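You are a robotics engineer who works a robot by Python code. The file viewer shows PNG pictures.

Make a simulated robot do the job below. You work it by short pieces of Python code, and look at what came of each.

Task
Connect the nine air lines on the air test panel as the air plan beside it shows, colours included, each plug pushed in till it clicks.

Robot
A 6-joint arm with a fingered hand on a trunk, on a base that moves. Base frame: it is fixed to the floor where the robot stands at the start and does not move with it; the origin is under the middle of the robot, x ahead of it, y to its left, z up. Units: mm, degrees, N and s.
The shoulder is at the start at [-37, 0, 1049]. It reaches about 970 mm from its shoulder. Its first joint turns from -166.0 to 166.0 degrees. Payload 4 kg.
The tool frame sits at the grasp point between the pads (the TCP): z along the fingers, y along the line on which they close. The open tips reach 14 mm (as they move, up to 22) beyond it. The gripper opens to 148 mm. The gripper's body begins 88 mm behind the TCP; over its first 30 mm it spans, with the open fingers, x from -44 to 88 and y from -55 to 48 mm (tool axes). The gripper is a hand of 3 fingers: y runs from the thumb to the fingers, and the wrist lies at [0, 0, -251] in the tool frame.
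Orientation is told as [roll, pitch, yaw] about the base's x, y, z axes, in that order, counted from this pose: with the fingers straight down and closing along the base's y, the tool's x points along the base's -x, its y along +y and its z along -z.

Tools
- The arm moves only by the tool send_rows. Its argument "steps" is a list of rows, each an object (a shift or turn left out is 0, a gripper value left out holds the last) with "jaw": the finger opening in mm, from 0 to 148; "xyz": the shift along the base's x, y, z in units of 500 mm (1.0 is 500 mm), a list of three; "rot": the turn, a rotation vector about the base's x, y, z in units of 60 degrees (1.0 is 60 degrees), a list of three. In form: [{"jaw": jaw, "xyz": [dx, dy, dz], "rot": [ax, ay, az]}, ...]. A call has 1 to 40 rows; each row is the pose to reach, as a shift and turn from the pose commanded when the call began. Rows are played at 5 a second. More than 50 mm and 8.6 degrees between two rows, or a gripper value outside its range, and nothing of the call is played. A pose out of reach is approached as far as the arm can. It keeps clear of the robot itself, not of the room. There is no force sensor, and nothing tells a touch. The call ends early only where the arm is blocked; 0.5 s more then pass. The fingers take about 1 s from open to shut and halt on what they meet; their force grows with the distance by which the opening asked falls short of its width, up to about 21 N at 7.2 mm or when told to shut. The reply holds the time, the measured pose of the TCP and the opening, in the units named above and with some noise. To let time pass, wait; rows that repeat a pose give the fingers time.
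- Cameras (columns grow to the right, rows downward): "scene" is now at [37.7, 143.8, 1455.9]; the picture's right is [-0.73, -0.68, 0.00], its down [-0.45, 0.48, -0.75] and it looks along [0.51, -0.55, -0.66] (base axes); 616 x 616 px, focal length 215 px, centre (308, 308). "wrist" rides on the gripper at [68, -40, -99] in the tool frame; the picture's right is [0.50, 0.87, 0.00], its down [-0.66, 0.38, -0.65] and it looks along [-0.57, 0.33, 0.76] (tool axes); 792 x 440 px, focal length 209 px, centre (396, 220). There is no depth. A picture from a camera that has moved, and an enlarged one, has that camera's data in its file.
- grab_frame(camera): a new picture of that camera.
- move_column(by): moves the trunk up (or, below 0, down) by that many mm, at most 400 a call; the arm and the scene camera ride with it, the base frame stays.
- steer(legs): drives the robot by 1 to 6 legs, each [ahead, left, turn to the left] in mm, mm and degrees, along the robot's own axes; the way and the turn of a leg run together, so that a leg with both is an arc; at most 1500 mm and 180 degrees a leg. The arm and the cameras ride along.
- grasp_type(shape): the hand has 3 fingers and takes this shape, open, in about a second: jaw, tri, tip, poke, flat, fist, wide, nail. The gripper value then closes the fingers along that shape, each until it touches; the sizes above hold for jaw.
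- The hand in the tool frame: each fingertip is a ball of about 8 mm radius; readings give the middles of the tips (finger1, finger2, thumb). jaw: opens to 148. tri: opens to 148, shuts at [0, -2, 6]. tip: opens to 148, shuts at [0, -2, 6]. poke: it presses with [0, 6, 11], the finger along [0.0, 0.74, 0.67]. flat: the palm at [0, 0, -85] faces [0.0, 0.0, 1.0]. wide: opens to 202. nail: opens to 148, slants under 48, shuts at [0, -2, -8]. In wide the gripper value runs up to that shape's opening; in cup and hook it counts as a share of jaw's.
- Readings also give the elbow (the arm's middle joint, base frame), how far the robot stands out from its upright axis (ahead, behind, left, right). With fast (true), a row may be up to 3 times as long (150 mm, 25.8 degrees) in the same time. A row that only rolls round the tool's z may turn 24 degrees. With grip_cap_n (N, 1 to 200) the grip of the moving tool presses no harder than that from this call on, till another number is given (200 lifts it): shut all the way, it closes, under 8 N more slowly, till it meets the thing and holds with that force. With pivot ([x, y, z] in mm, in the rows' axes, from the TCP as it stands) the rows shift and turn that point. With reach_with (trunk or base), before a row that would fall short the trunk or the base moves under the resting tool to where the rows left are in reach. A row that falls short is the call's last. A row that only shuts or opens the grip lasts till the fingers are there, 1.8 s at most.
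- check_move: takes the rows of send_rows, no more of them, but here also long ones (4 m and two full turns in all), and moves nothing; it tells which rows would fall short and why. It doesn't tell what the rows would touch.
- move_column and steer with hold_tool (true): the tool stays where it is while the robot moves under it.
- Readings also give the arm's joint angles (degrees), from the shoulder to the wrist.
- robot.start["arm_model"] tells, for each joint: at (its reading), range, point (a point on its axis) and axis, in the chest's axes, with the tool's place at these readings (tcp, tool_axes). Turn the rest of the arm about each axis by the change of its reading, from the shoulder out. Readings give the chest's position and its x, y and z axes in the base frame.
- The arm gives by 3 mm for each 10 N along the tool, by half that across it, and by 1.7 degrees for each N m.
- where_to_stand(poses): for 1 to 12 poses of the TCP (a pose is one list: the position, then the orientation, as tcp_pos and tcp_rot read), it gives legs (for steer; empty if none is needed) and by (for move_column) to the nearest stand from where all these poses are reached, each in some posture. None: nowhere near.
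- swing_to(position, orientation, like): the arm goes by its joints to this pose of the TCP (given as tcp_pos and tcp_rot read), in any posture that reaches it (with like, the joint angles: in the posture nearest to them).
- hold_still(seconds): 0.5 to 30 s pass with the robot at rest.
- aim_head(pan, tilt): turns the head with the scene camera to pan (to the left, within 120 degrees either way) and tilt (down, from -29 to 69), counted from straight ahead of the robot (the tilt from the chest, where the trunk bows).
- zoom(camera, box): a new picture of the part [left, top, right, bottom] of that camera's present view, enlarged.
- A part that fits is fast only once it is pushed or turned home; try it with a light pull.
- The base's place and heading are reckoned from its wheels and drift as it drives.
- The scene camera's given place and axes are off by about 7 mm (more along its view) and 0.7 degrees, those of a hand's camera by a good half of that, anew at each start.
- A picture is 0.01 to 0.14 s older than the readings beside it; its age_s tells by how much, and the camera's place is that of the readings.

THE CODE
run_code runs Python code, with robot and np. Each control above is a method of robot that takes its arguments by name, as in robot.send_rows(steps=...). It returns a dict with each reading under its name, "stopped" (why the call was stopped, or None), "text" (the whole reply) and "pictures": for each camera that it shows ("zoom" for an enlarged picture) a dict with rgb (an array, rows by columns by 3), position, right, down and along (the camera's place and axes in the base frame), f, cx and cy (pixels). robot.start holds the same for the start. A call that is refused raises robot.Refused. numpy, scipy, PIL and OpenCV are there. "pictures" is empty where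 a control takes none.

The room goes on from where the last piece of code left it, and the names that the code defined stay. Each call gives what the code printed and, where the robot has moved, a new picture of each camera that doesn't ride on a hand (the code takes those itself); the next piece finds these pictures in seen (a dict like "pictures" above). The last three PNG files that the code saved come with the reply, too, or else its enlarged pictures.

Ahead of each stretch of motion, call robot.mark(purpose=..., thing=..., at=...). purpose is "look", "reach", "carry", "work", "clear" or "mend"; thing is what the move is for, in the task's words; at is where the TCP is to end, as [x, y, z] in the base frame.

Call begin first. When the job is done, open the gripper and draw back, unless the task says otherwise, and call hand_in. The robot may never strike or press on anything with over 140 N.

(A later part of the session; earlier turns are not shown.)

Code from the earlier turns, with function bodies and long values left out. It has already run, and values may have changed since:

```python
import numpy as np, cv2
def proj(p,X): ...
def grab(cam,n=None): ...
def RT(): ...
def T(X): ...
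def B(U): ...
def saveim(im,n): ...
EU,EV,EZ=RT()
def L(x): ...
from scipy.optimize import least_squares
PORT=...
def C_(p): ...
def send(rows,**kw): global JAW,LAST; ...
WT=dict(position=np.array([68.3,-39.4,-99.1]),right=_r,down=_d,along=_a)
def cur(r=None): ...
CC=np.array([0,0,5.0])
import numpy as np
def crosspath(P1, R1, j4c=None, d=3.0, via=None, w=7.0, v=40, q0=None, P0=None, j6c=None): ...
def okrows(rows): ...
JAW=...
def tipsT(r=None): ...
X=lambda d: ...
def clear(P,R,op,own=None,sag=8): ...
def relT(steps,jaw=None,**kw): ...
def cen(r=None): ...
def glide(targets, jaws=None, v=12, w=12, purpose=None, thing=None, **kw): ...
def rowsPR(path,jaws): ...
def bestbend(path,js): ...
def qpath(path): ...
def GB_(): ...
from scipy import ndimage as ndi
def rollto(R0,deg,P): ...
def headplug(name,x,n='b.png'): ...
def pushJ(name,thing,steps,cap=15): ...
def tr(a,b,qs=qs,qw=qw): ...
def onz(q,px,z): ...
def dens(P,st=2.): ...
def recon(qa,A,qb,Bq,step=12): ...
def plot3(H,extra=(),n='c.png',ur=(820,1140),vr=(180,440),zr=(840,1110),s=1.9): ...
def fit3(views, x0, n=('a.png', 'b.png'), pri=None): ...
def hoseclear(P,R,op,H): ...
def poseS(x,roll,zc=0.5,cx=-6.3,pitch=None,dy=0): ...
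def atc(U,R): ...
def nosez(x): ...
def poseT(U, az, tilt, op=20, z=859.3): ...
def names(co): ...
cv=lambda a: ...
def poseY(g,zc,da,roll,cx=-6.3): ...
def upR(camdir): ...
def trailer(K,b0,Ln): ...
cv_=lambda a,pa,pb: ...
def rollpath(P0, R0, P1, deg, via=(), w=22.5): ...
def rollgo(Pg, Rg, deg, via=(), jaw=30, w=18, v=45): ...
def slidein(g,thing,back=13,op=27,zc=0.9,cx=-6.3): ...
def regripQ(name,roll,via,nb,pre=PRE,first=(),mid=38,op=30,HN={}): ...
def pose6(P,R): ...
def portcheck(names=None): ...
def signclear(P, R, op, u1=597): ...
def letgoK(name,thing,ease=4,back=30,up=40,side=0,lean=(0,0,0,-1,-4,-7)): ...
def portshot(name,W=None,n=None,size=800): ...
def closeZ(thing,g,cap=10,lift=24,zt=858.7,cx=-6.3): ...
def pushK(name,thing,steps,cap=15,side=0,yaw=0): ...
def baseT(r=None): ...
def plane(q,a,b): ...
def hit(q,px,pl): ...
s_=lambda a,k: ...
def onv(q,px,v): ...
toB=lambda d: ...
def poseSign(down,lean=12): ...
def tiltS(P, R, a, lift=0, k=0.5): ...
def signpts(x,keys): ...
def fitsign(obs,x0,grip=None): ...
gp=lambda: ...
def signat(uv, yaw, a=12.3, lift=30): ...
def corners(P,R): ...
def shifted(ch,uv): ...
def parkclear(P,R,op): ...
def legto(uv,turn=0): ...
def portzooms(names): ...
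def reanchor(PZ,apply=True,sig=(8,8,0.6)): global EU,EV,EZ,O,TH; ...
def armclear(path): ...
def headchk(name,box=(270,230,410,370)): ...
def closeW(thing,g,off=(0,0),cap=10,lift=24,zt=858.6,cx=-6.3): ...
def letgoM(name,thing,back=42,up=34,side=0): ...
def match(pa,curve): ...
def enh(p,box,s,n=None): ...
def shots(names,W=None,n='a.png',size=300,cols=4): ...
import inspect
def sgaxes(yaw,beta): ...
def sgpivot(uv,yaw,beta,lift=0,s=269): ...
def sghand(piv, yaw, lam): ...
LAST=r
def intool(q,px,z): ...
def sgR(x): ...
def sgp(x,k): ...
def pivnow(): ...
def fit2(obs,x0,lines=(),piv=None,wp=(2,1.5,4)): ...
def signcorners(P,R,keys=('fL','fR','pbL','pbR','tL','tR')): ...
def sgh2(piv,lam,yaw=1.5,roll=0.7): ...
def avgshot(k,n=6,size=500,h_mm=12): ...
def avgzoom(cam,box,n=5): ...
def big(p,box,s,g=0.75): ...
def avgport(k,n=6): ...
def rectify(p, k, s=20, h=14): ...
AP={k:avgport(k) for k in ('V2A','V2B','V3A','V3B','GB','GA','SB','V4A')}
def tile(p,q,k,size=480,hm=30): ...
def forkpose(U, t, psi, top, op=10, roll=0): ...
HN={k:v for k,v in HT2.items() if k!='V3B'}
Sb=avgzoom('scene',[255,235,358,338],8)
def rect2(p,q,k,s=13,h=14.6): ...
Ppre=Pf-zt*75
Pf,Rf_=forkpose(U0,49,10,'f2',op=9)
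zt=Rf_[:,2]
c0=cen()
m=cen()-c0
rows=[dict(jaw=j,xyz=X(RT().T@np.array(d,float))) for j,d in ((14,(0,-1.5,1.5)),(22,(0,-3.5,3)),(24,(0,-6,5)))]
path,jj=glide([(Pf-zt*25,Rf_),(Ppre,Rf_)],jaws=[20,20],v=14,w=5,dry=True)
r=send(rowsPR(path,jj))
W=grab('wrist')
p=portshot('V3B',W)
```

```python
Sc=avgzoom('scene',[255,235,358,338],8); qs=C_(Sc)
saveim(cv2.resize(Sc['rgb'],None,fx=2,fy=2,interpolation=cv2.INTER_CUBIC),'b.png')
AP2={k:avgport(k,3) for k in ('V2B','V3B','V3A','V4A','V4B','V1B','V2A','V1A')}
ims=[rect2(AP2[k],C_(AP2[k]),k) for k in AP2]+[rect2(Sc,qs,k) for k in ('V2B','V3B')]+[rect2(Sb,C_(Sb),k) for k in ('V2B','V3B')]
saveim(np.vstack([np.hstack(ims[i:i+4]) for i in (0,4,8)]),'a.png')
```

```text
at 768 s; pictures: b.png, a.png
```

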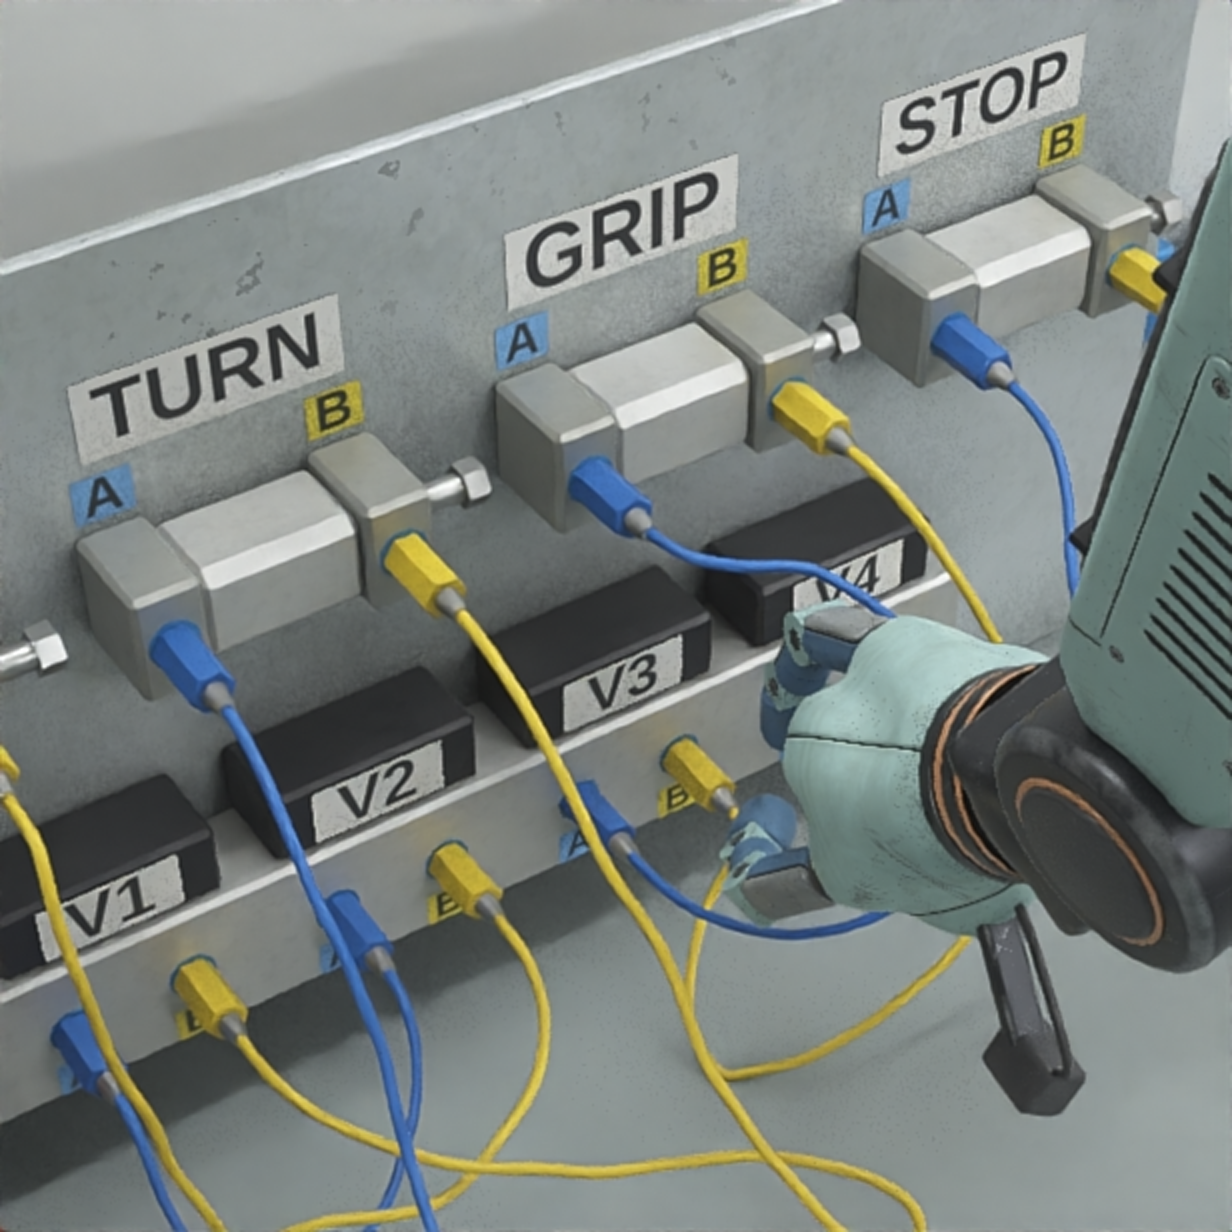

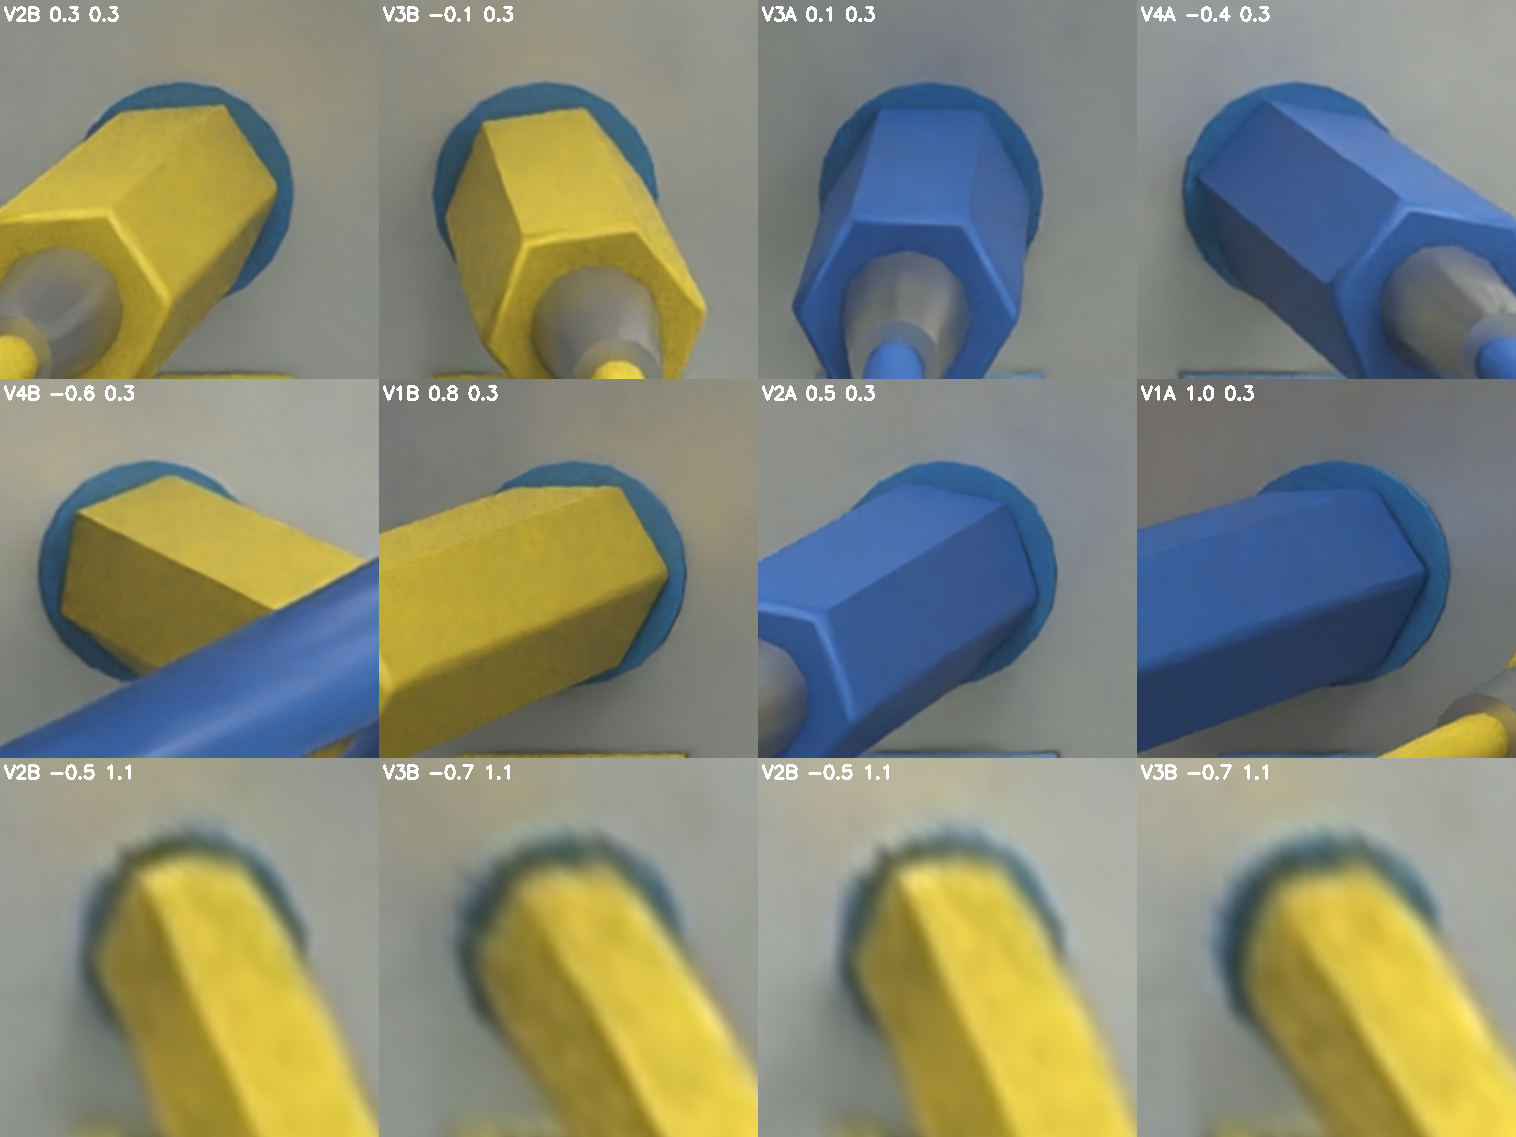

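```python
def fitplug(p,k,roll0s=(0,15,30,45),Rr=8.65,Rh=7.85,chn=(0,1,2),rad=12.5,ret=False):
    q=C_(p); pt=PORT[k]; d=T(q['position'])-pt; su,sz=d[0]/-d[1],d[2]/-d[1]
    c=proj(q,B(pt)); J=np.array([proj(q,B(pt+[1,0,0]))-c,proj(q,B(pt+[0,0,1]))-c]).T; Ji=np.linalg.inv(J); hw=int(np.abs(J).sum(1).max()*rad)+4
    x0,y0=int(c[0])-hw,int(c[1])-hw; im=p['rgb'][y0:y0+2*hw,x0:x0+2*hw].astype(float); ss=4 if hw<30 else 1
    g=(np.arange(2*hw*ss)+.5)/ss; G=np.stack(np.meshgrid(g+x0-c[0],g+y0-c[1]),-1)@Ji.T
    dn=lambda a:a.reshape(2*hw,ss,2*hw,ss).mean((1,3)); Gm=np.stack([dn(G[...,0]),dn(G[...,1])],-1); M=np.linalg.norm(Gm,axis=2)<rad; e=np.abs(Ji).max()/ss
    st=lambda s:np.clip(0.5+s/e,0,1)
    def layers(x):
        ring=st(Rr-np.linalg.norm(G-x[:2],axis=2)); ax=np.array([-su,-sz]); a=np.arctan2(ax[1],ax[0])+x[5]; ax=np.array([np.cos(a),np.sin(a)]); nx=np.array([-ax[1],ax[0]])
        an=np.radians(x[4]+60*np.arange(6)); V=np.c_[np.cos(an),np.sin(an)]*Rh; s,t=V@nx,V@ax; H=G-x[:2]-x[2:4]; S_,T_=H@nx,H@ax
        i0,i1=s.argmin(),s.argmax(); f=[i for i in np.argsort(s) if i in (i0,i1) or t[i]<0]; body=st(T_-np.interp(S_,s[f],t[f])); L_=[]
        for a_,b_ in zip(f[:-1],f[1:]): L_.append(body*st(S_-s[a_])*st(s[b_]-S_))
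        pl=sum(L_); L_=[(1-pl)*ring,(1-pl)*(1-ring)]+L_
        L_=[ndi.gaussian_filter(dn(l),abs(x[6])) for l in L_]; return np.stack(L_+[L_[1]*Gm[...,0],L_[1]*Gm[...,1]],-1)
    def res(x):
        A=layers(x)[M]; y=im[M][:,chn]; return (A@np.linalg.lstsq(A,y,rcond=None)[0]-y).ravel()
    best=min((least_squares(res,[0,0,-0.6*su,-0.6*sz,r0,0,0.7],x_scale=[1,1,1,1,10,.1,1],diff_step=None,max_nfev=40) for r0 in roll0s),key=lambda s:s.cost); x=best.x
    print(k,'view',round(su,2),round(sz,2),'hex off',x[2:4].round(2),'gap if centred',round(-(x[2]*su+x[3]*sz)/(su*su+sz*sz),2),'roll',round(x[4]%60),'rms',np.sqrt(np.mean(best.fun**2)).round(1)); return x,su,sz
for k in ('V1B','V2B','V3B','V4B','TB','GB'): fitplug(Sb,k)
print('after'); 
for k in ('V1B','V2B','V3B','TB','GB'): fitplug(Sc,k)
print('wrist before')
for k in ('V2B','V3B','GB'): fitplug(AP[k],k)
```

```text
V1B view -0.35 1.11 hex off [ 0.5 -0.3] gap if centred 0.38 roll 2 rms 6.1
V2B view -0.53 1.11 hex off [0.4 0.1] gap if centred 0.1 roll 4 rms 7.8
V3B view -0.7 1.11 hex off [ 0.8 -0.6] gap if centred 0.73 roll 10 rms 6.0
V4B view -0.87 1.11 hex off [0.6 0.2] gap if centred 0.16 roll 23 rms 11.7
TB view -0.52 0.87 hex off [ 0.7 -0.3] gap if centred 0.62 roll 58 rms 7.2
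GB view -0.78 0.87 hex off [-0.1  0.5] gap if centred -0.35 roll 41 rms 7.5
after
V1B view -0.35 1.11 hex off [ 0.3 -0.4] gap if centred 0.38 roll 1 rms 6.1
V2B view -0.53 1.11 hex off [ 0.3 -0.1] gap if centred 0.14 roll 3 rms 7.1
V3B view -0.7 1.11 hex off [ 0.6 -0.6] gap if centred 0.64 roll 3 rms 5.8
TB view -0.52 0.87 hex off [ 0.6 -0.4] gap if centred 0.64 roll 57 rms 7.0
GB view -0.78 0.87 hex off [-0.1  0.6] gap if centred -0.42 roll 41 rms 8.2
wrist before
V2B view 1.34 1.77 hex off [-0.6 -0.6] gap if centred 0.36 roll 2 rms 6.6
V3B view 0.9 1.77 hex off [-0.7 -1.3] gap if centred 0.76 roll 11 rms 8.2
GB view 0.72 1.16 hex off [-0.3 -0.5] gap if centred 0.42 roll 40 rms 6.8
at 768 s; pictures: none, as the robot has not moved
```

```python
for t,psi in ((56,4),(60,4),(60,7),(64,5),(68,5)):
    P,R=forkpose(PORT['V3B']+[0,-34.5,-2.5],t,psi,'f2',op=5); out=[]
    for s in (60,40,20,0,-4):
        hc=hoseclear(P-R[:,2]*s,R,18,HN); out.append({k:v for k,v in hc.items() if min(v)<0})
    print(t,psi,out,T(P+R@WT['position']).round(0),qpath([(P,R)]).round(0))
# where the ring lies now, by the wrist camera
for k in ('V2B','V3B'): x,su,sz=fitplug(AP2[k],k); print(x[:2].round(2))
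```

```text
56 4 [{'V3A': (-2, 64, 71)}, {'V3A': (-9, 44, 54)}, {'V3A': (-8, 24, 38), 'V4A': (-2, 11, 70)}, {'V3A': (-7, 4, 25), 'V4A': (-2, 4, 64)}, {'V3A': (-10, 0, 23), 'V4A': (-2, 3, 63)}] [898. 260. 921.] [[ 28.  43. 114. -35. -41. -44.]]
60 4 [{'V3A': (-7, 62, 72)}, {'V3A': (-9, 42, 56)}, {'V3A': (-11, 22, 41)}, {'V3A': (-10, 2, 29)}, {'V3A': (-11, -1, 27)}] [898. 260. 912.] [[ 28.  44. 115. -33. -47. -47.]]
60 7 [{'V3A': (-6, 63, 73)}, {'V3A': (-10, 43, 57)}, {'V3A': (-11, 23, 42)}, {'V3A': (-10, 3, 29)}, {'V3A': (-11, 0, 28)}] [891. 261. 912.] [[ 27.  44. 116. -28. -47. -49.]]
64 5 [{'V3A': (-9, 61, 74)}, {'V3A': (-4, 41, 58)}, {'V3A': (-7, 21, 44)}, {'V3A': (-12, 1, 33)}, {'V3A': (-11, -2, 32)}] [896. 261. 903.] [[ 28.  46. 116. -30. -53. -50.]]
68 5 [{'V3A': (-4, 60, 77)}, {'V3A': (-3, 40, 61)}, {'V3A': (-8, 20, 48)}, {'V3A': (-9, 0, 38)}, {'V3A': (-9, -3, 37)}] [896. 263. 895.] [[ 28.  48. 116. -28. -59. -52.]]
V2B view 0.32 0.31 hex off [-0.2 -0.1] gap if centred 0.51 roll 3 rms 11.6
[-0.7 -0.4]
V3B view -0.15 0.31 hex off [ 0.1 -0.5] gap if centred 1.39 roll 11 rms 15.3
[-2.  -0.4]
at 768 s; pictures: none, as the robot has not moved
```

```python
Pg,Rg=forkpose(PORT['V3B']+[-0.7,-35.3,-2],58,4,'f2',op=5); zg=Rg[:,2]
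path,jj=glide([(Pg-zg*35+EZ*6,Rg),(Pg,Rg)],jaws=[20,20],v=15,w=4,dry=True); print(okrows(rowsPR(path,jj)))
robot.mark(purpose='mend',thing='yellow air line plug at V3 B',at=L(Pg))
r=send(rowsPR(path,jj)); print(r['fingertips']); print((tipsT()-PORT['V3B']).round(1),(cen()-T(Pg+Rg@CC)).round(1))
W=grab('wrist'); p=portshot('V3B',W); saveim(tile(p,C_(p),'V3B',800),'b.png'); saveim(cv2.resize(W['rgb'],None,fx=2,fy=2,interpolation=cv2.INTER_CUBIC),'a.png')
```

```text
True
stop None t 770.2 cen [906.9 388.2 928.7] op 19.8 q [28, 43, 0, 115, -34, -44, -46]
[[15.8, 9.2, 6.5], [-14.3, 8.1, 5.8], [-0.2, -17.5, 6.2]]
[[-15.9 -36.2  -5.9]
 [  0.9 -24.4  16.1]
 [ 15.1 -38.4  -5.2]] [ 0.7 -0.6 -0.2]
at 770 s; pictures: scene, b.png, a.png
```

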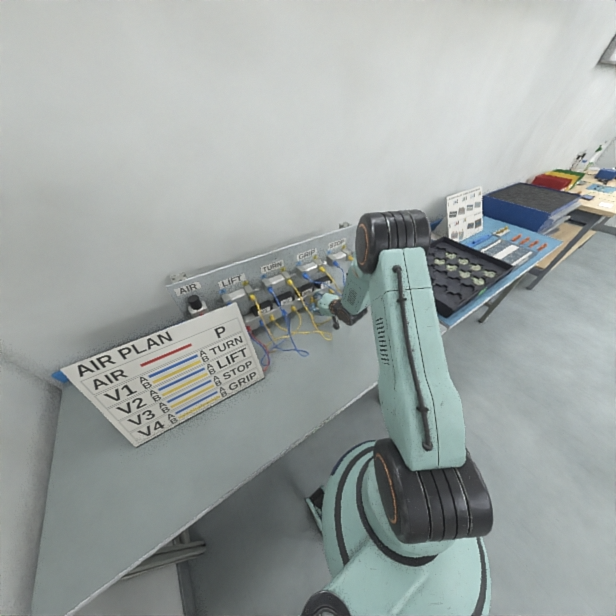

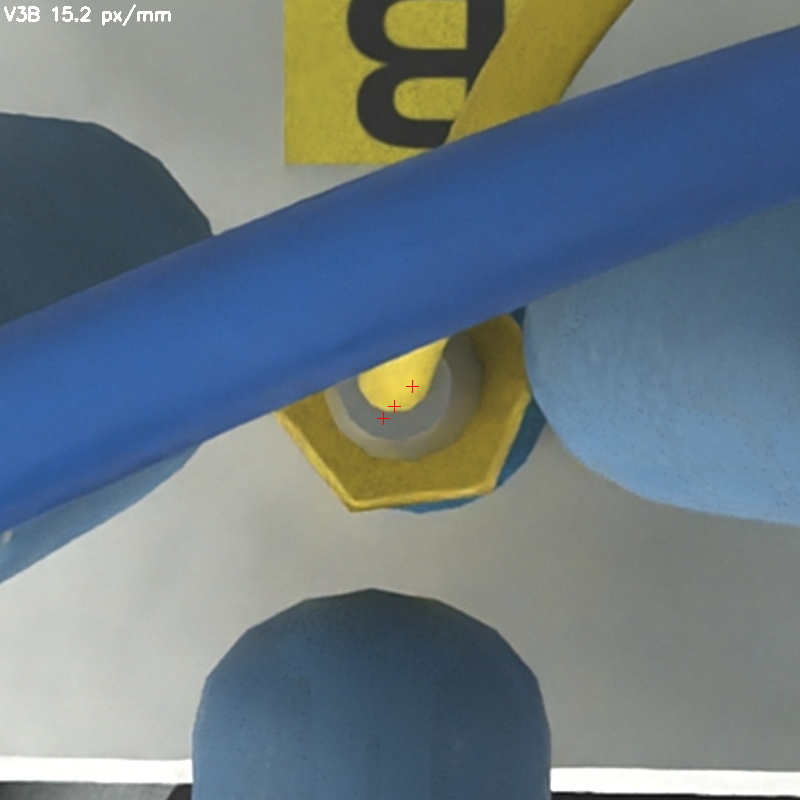

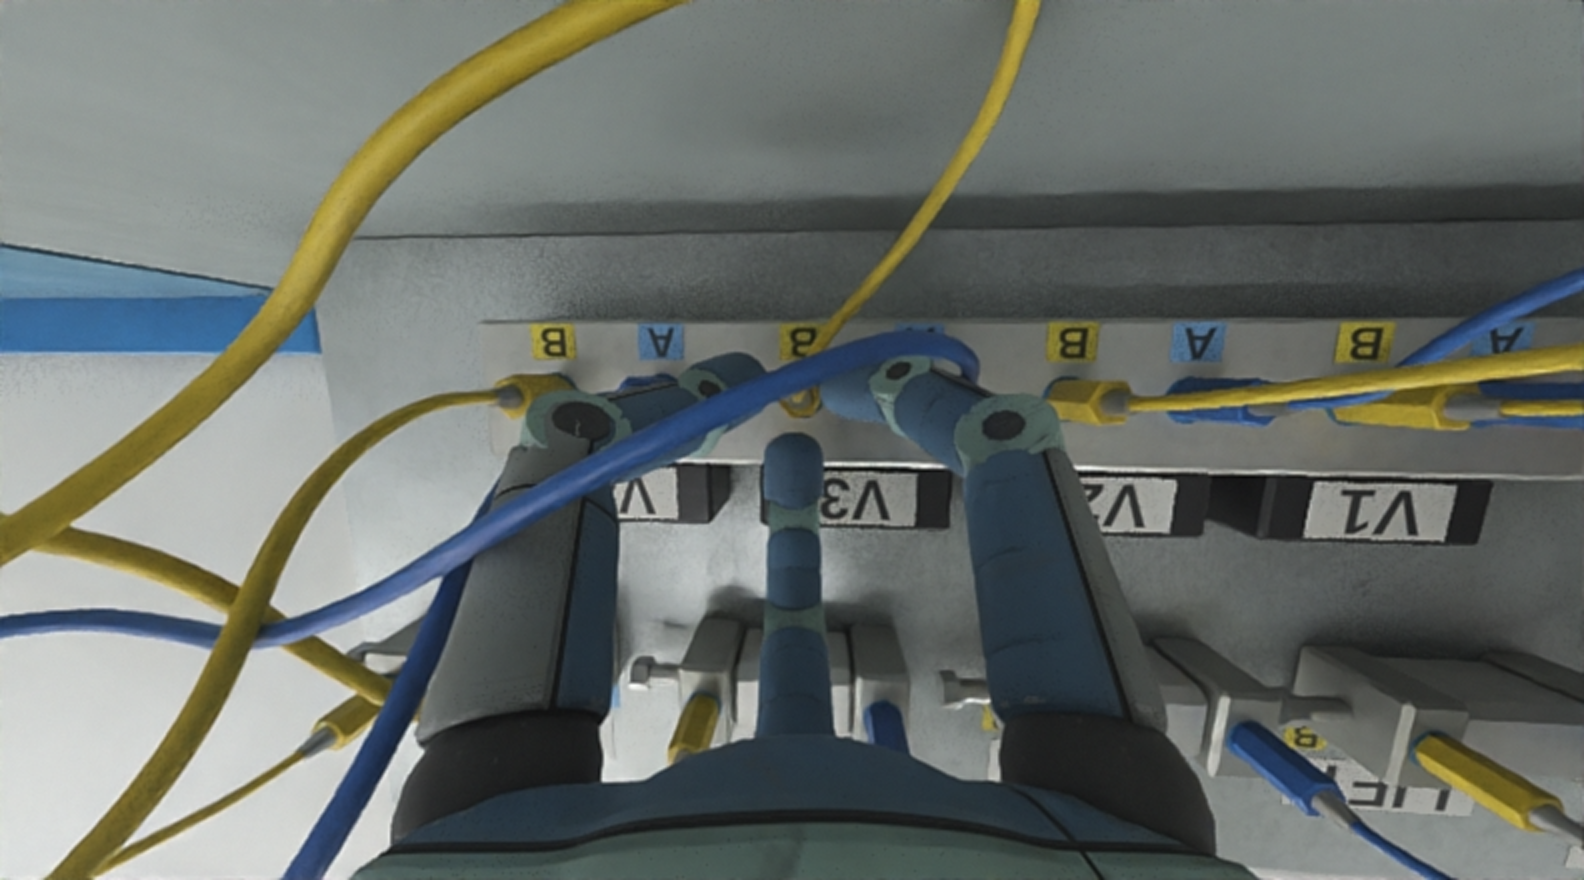

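```python
relT([(-1,1.2,0),(-1,1.5,0),(-1,1.5,0)],0,grip_cap_n=200); print(LAST['fingertips'],LAST['opening']); print((tipsT()-PORT['V3B']).round(1))
W=grab('wrist'); p=portshot('V3B',W); saveim(tile(p,C_(p),'V3B',800),'b.png')
```

```text
stop None t 771.3 cen [906.3 390.9 931.1] op 3.7 q [28, 43, 0, 115, -34, -44, -46]
[[7.2, 4.2, 4.4], [-4.3, 3.1, 4.1], [0.3, -8.1, 4.7]] 3.7
[[ -7.9 -33.3   1.7]
 [ -0.9 -29.1   9.9]
 [  6.2 -34.1   1.5]]
at 772 s; pictures: scene, b.png
```

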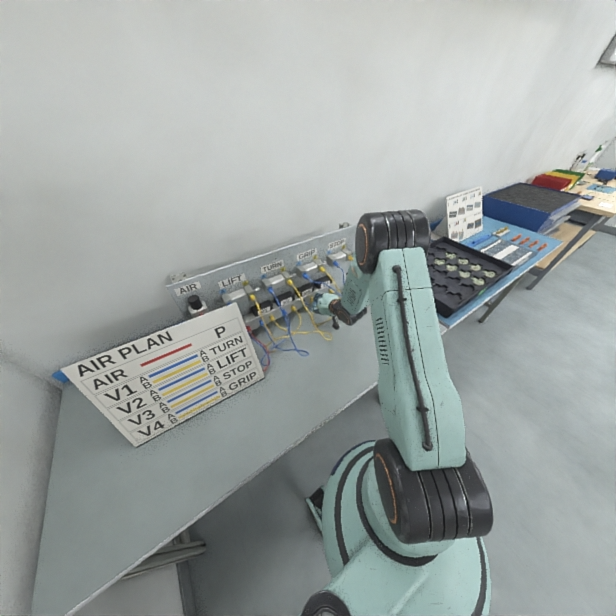

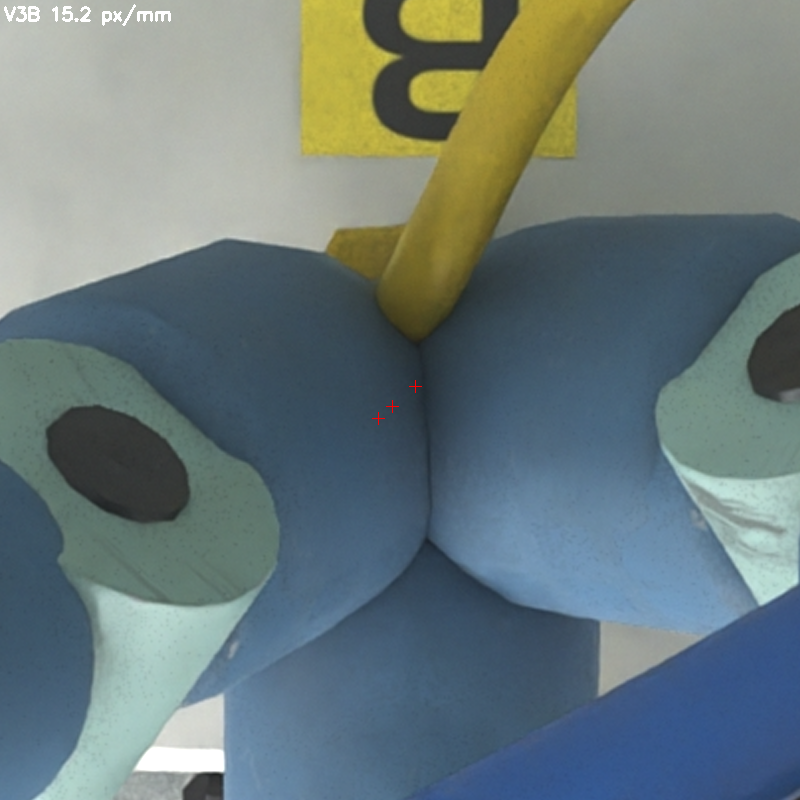

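```python
c0=cen(); robot.mark(purpose='work',thing='yellow air line plug at V3 B',at=L(cur()[0]+EV*3))
relT([(0,a,b) for a,b in ((1.5,1),(4,1.5),(6.5,1.5),(9,1.5),(11,1.5),(11,1.5))],0); m=cen()-c0
print('moved',m.round(1),'lag',round(11-m[1],1),LAST['fingertips'],LAST['opening']); print((tipsT()-PORT['V3B']).round(1))
W=grab('wrist'); p=portshot('V3B',W); saveim(tile(p,C_(p),'V3B',800),'b.png')
```

```text
stop None t 772.9 cen [905.  391.4 931.4] op 4.0 q [27, 43, 0, 114, -34, -42, -46]
moved [-1.3  0.5  0.4] lag 10.5 [[7.0, 3.1, 4.8], [-3.9, 2.0, 4.3], [0.0, -7.2, 3.9]] 4.0
[[ -8.1 -32.8   1.6]
 [ -1.5 -28.9   9.4]
 [  4.3 -33.9   2.9]]
at 773 s; pictures: scene, b.png
```

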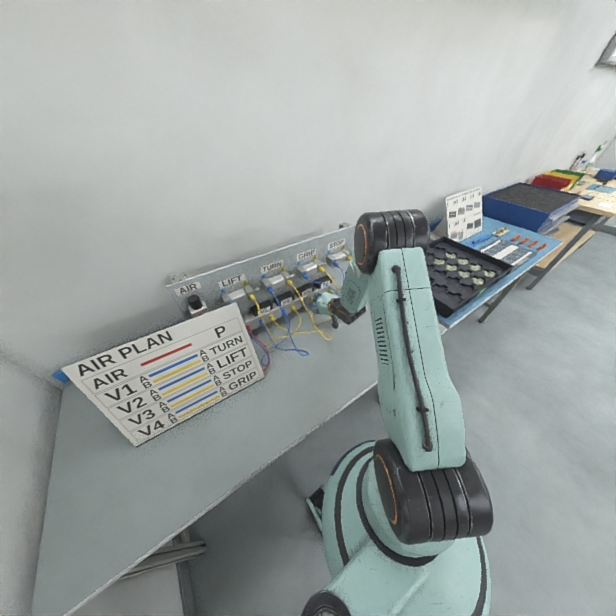

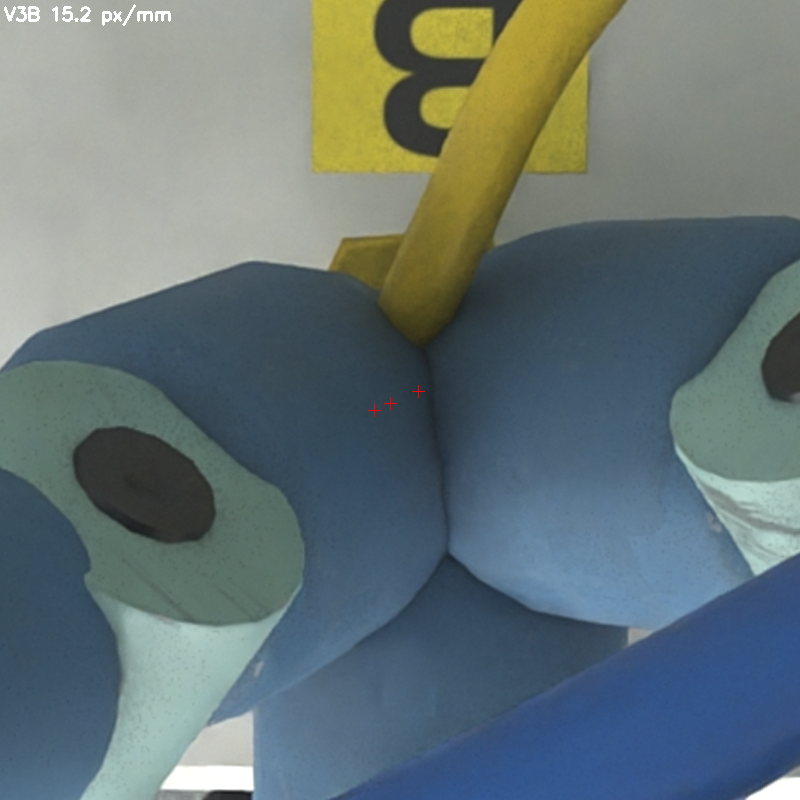

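```python
relT([(0.5,0,1.5),(1,0,3),(1,0,3.5),(1,0,3.5)],0); m=cen()-c0
print('moved',m.round(1),'lag',round(11-m[1],1),LAST['fingertips'],LAST['opening']); print((tipsT()-PORT['V3B']).round(1))
W=grab('wrist'); p=portshot('V3B',W); saveim(tile(p,C_(p),'V3B',800),'b.png')
```

```text
stop None t 773.9 cen [905.2 391.1 934.3] op 4.0 q [27, 42, 0, 114, -35, -42, -45]
moved [-1.1  0.2  3.2] lag 10.8 [[8.9, 2.0, 4.3], [-2.9, 2.2, 2.6], [0.0, -7.2, 3.9]] 4.0
[[ -8.  -34.7   2.9]
 [ -2.  -31.   12.5]
 [  4.5 -34.2   5.8]]
at 774 s; pictures: scene, b.png
```

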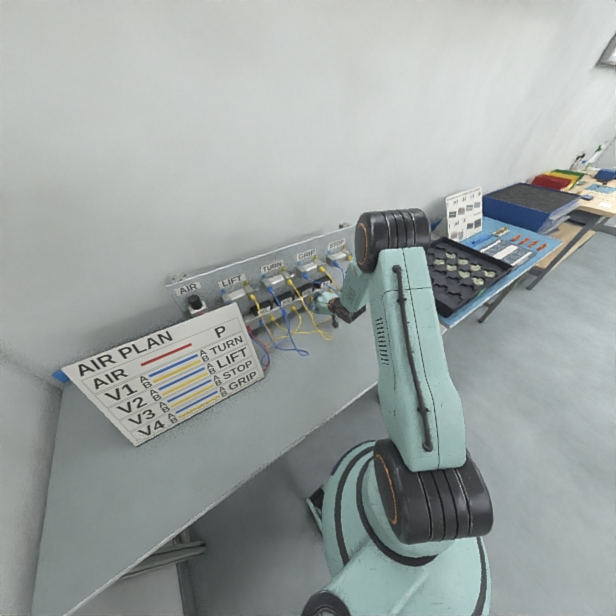

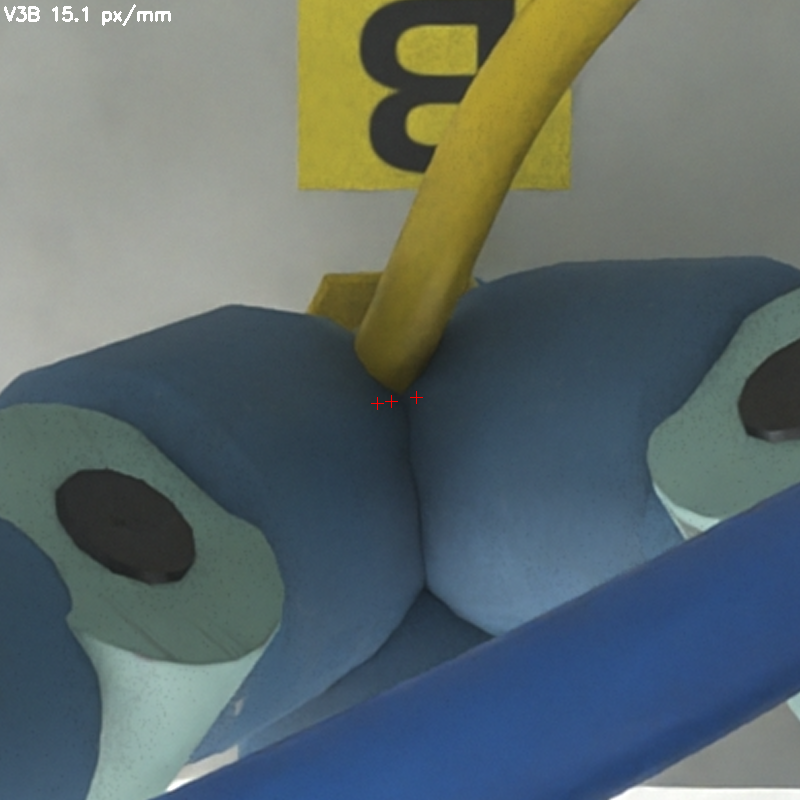

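```python
robot.mark(purpose='clear',thing='yellow air line plug at V3 B',at=L(Ppre))
rows=[dict(jaw=j,xyz=X(RT().T@np.array(d,float))) for j,d in ((0,(0,-4,0)),(0,(0,-7,-0.5)),(0,(0,-8,-1)),(16,(0,-9,-1)),(22,(0,-10.5,-1)),(22,(0,-13,0)))]
r=send(rows); print(r['fingertips']); print((tipsT()-PORT['V3B']).round(1))
W=grab('wrist'); p=portshot('V3B',W); saveim(tile(p,C_(p),'V3B',800),'c.png')
path,jj=glide([(Pg-zg*35+EZ*8,Rg),(Ppre,Rf_)],jaws=[22,22],v=14,w=4,dry=True); print(okrows(rowsPR(path,jj)))
r=send(rowsPR(path,jj))
W=grab('wrist'); saveim(cv2.resize(W['rgb'],None,fx=2,fy=2,interpolation=cv2.INTER_CUBIC),'a.png')
p=avgport('V3B',3); saveim(tile(p,C_(p),'V3B',800),'b.png'); xa=fitplug(p,'V3B')
Sd=avgzoom('scene',[255,235,358,338],8)
for k in ('V2B','V3B','TB'): fitplug(Sd,k)
```

```text
stop None t 776.0 cen [905.8 388.8 934.5] op 20.8 q [28, 42, 0, 115, -34, -44, -46]
[[16.4, 8.9, 5.8], [-16.2, 9.9, 6.2], [-0.8, -18.6, 6.5]]
[[-17.1 -36.5  -0.4]
 [ -0.8 -22.1  23.8]
 [ 15.3 -37.6   0.3]]
True
stop None t 778.0 cen [898.6 336.3 980.9] op 21.6 q [27, 29, 0, 124, -33, -29, -41]
V3B view -0.14 0.3 hex off [ 0.2 -0.2] gap if centred 0.93 roll 6 rms 15.8
V2B view -0.53 1.11 hex off [ 0.2 -0.1] gap if centred 0.11 roll 2 rms 7.0
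V3B view -0.7 1.11 hex off [ 0.6 -0.5] gap if centred 0.58 roll 1 rms 6.1
TB view -0.52 0.87 hex off [ 0.6 -0.4] gap if centred 0.69 roll 57 rms 7.0
at 778 s; pictures: scene, c.png, a.png, b.png
```

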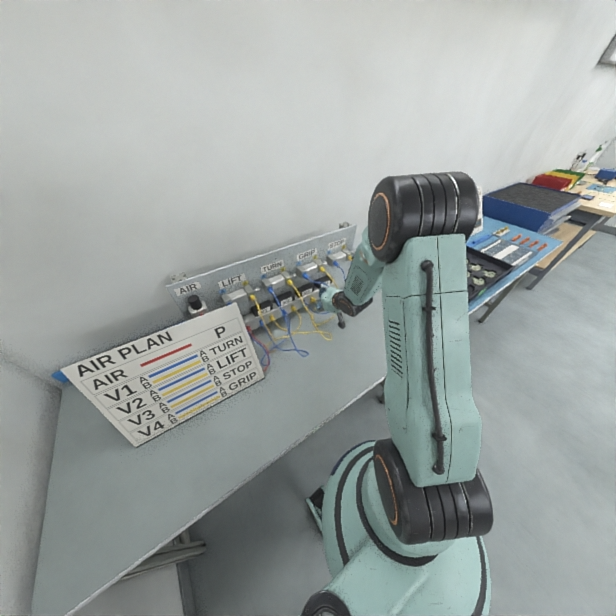

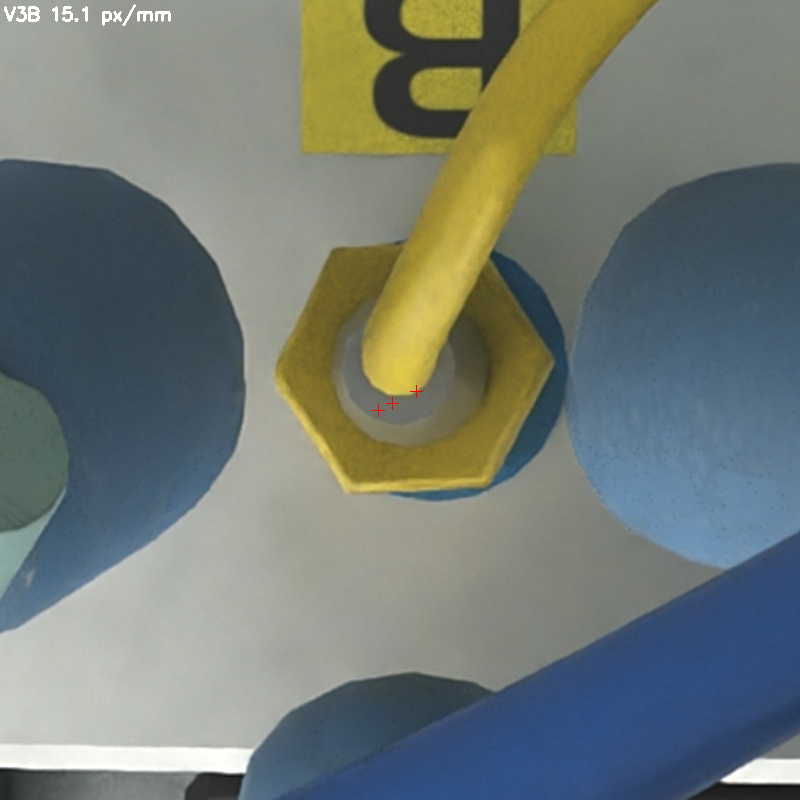

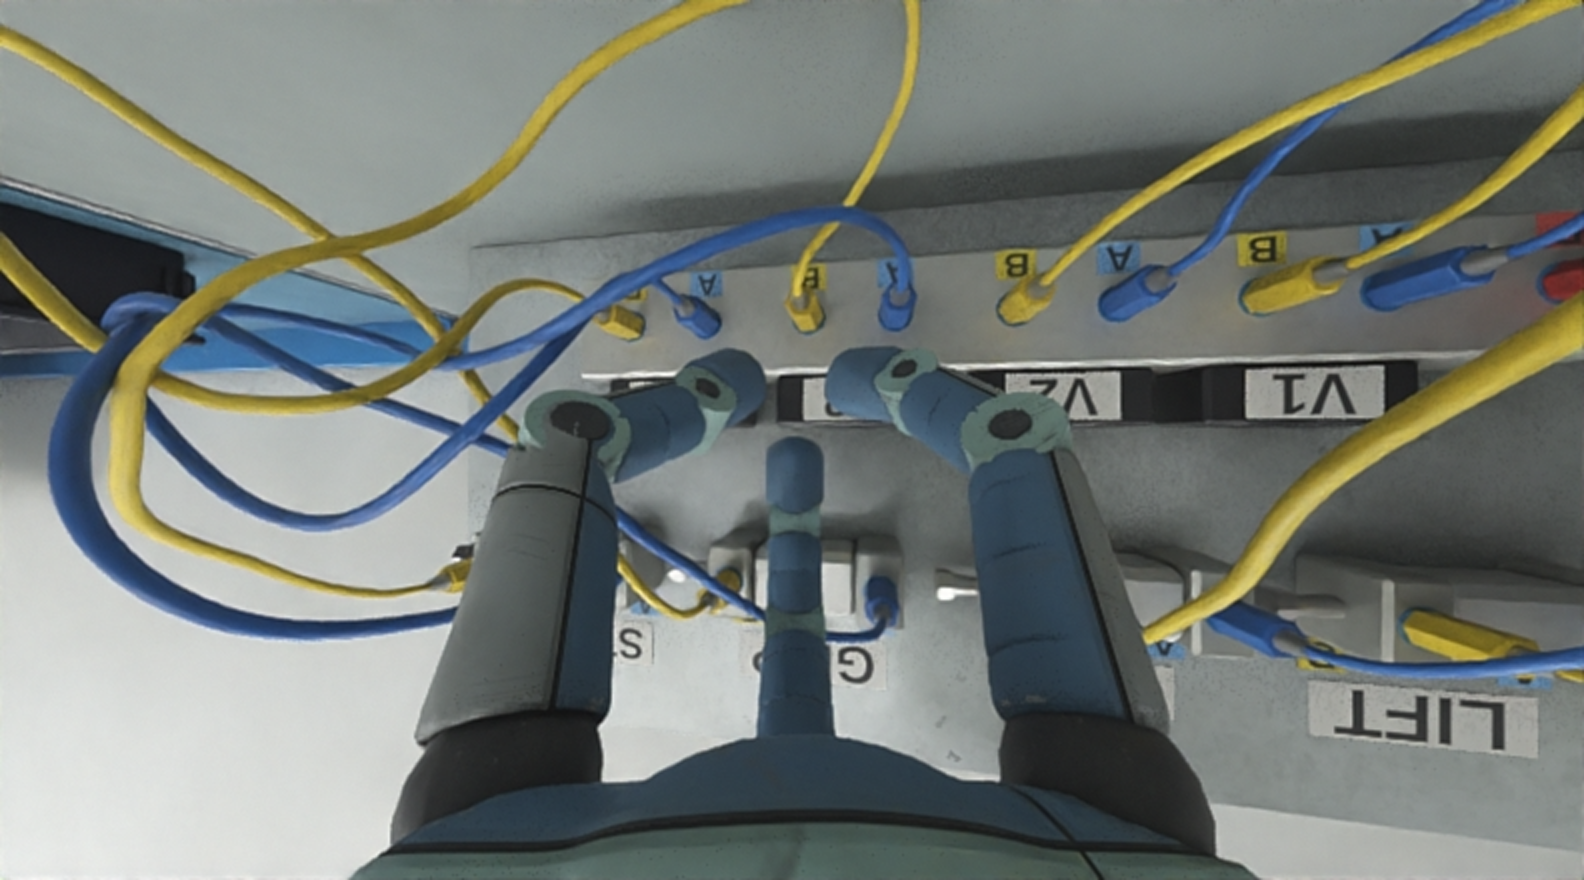

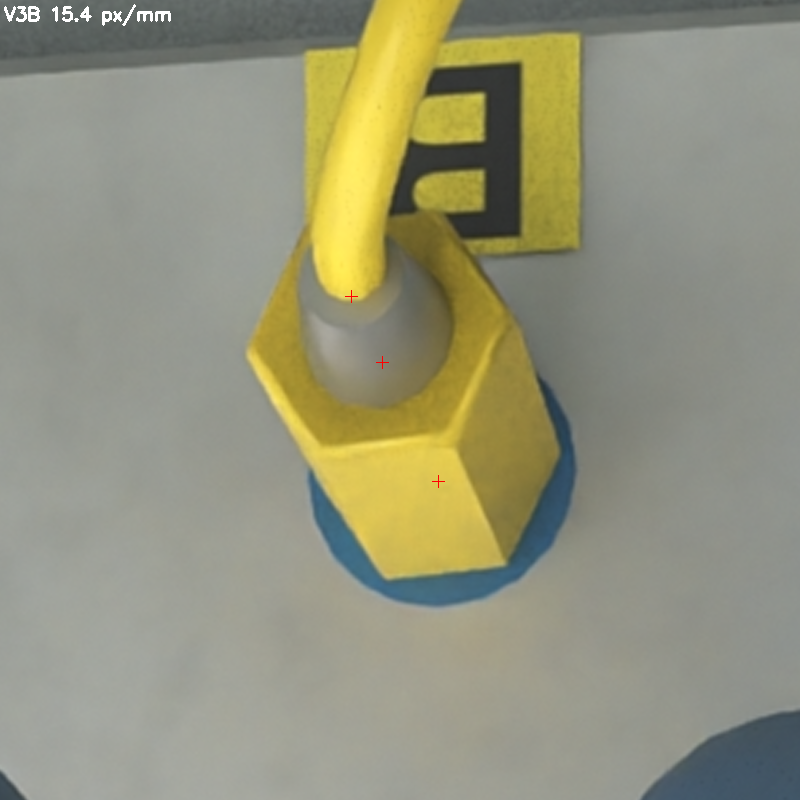

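```python
Hend=sghand([890,335,1225],-132,0)
pp=None
for d in (2.8,2):
    pth=crosspath(Hend[0],Hend[1],None,d,via=[Pf-zt*150+EZ*12,B([882,275,1130])],w=7.8,v=36)
    js=np.interp(np.linspace(0,1,len(pth)),[0,0.45,1],[JAW,JAW,70]); pp=bestbend(pth,js)
    if pp: break
print(len(pp),pp[-1][2].round(0))
mn=min(min(min(v) for v in hoseclear(x[0],x[1],j,HN).values()) for x,j in zip(pp,js)); print('hoses',mn,'panel',min(clear(x[0],x[1],j)['panel'] for x,j in zip(pp,js)),min(armclear(pp)))
if mn>3:
    robot.mark(purpose='clear',thing='air lines',at=L(Hend[0]))
    r=send(rowsPR(pp,js))
    W=grab('wrist'); saveim(cv2.resize(W['rgb'],None,fx=2,fy=2,interpolation=cv2.INTER_CUBIC),'b.png')
    Pz=shots(['V2A','V2B','V3A','V3B','V4A','V4B','TA','TB','GA','GB','SA','SB'],W,size=380)
```

```text
....+++++....
12 [ 21.  30.  55.   2.  90. -71.]
hoses 16 panel 79.7 130
stop None t 780.9 cen [ 887.1  334.5 1226.5] op 70.0 q [21, 30, 0, 56, 2, 90, -71]
at 781 s; pictures: scene, b.png, a.png
```

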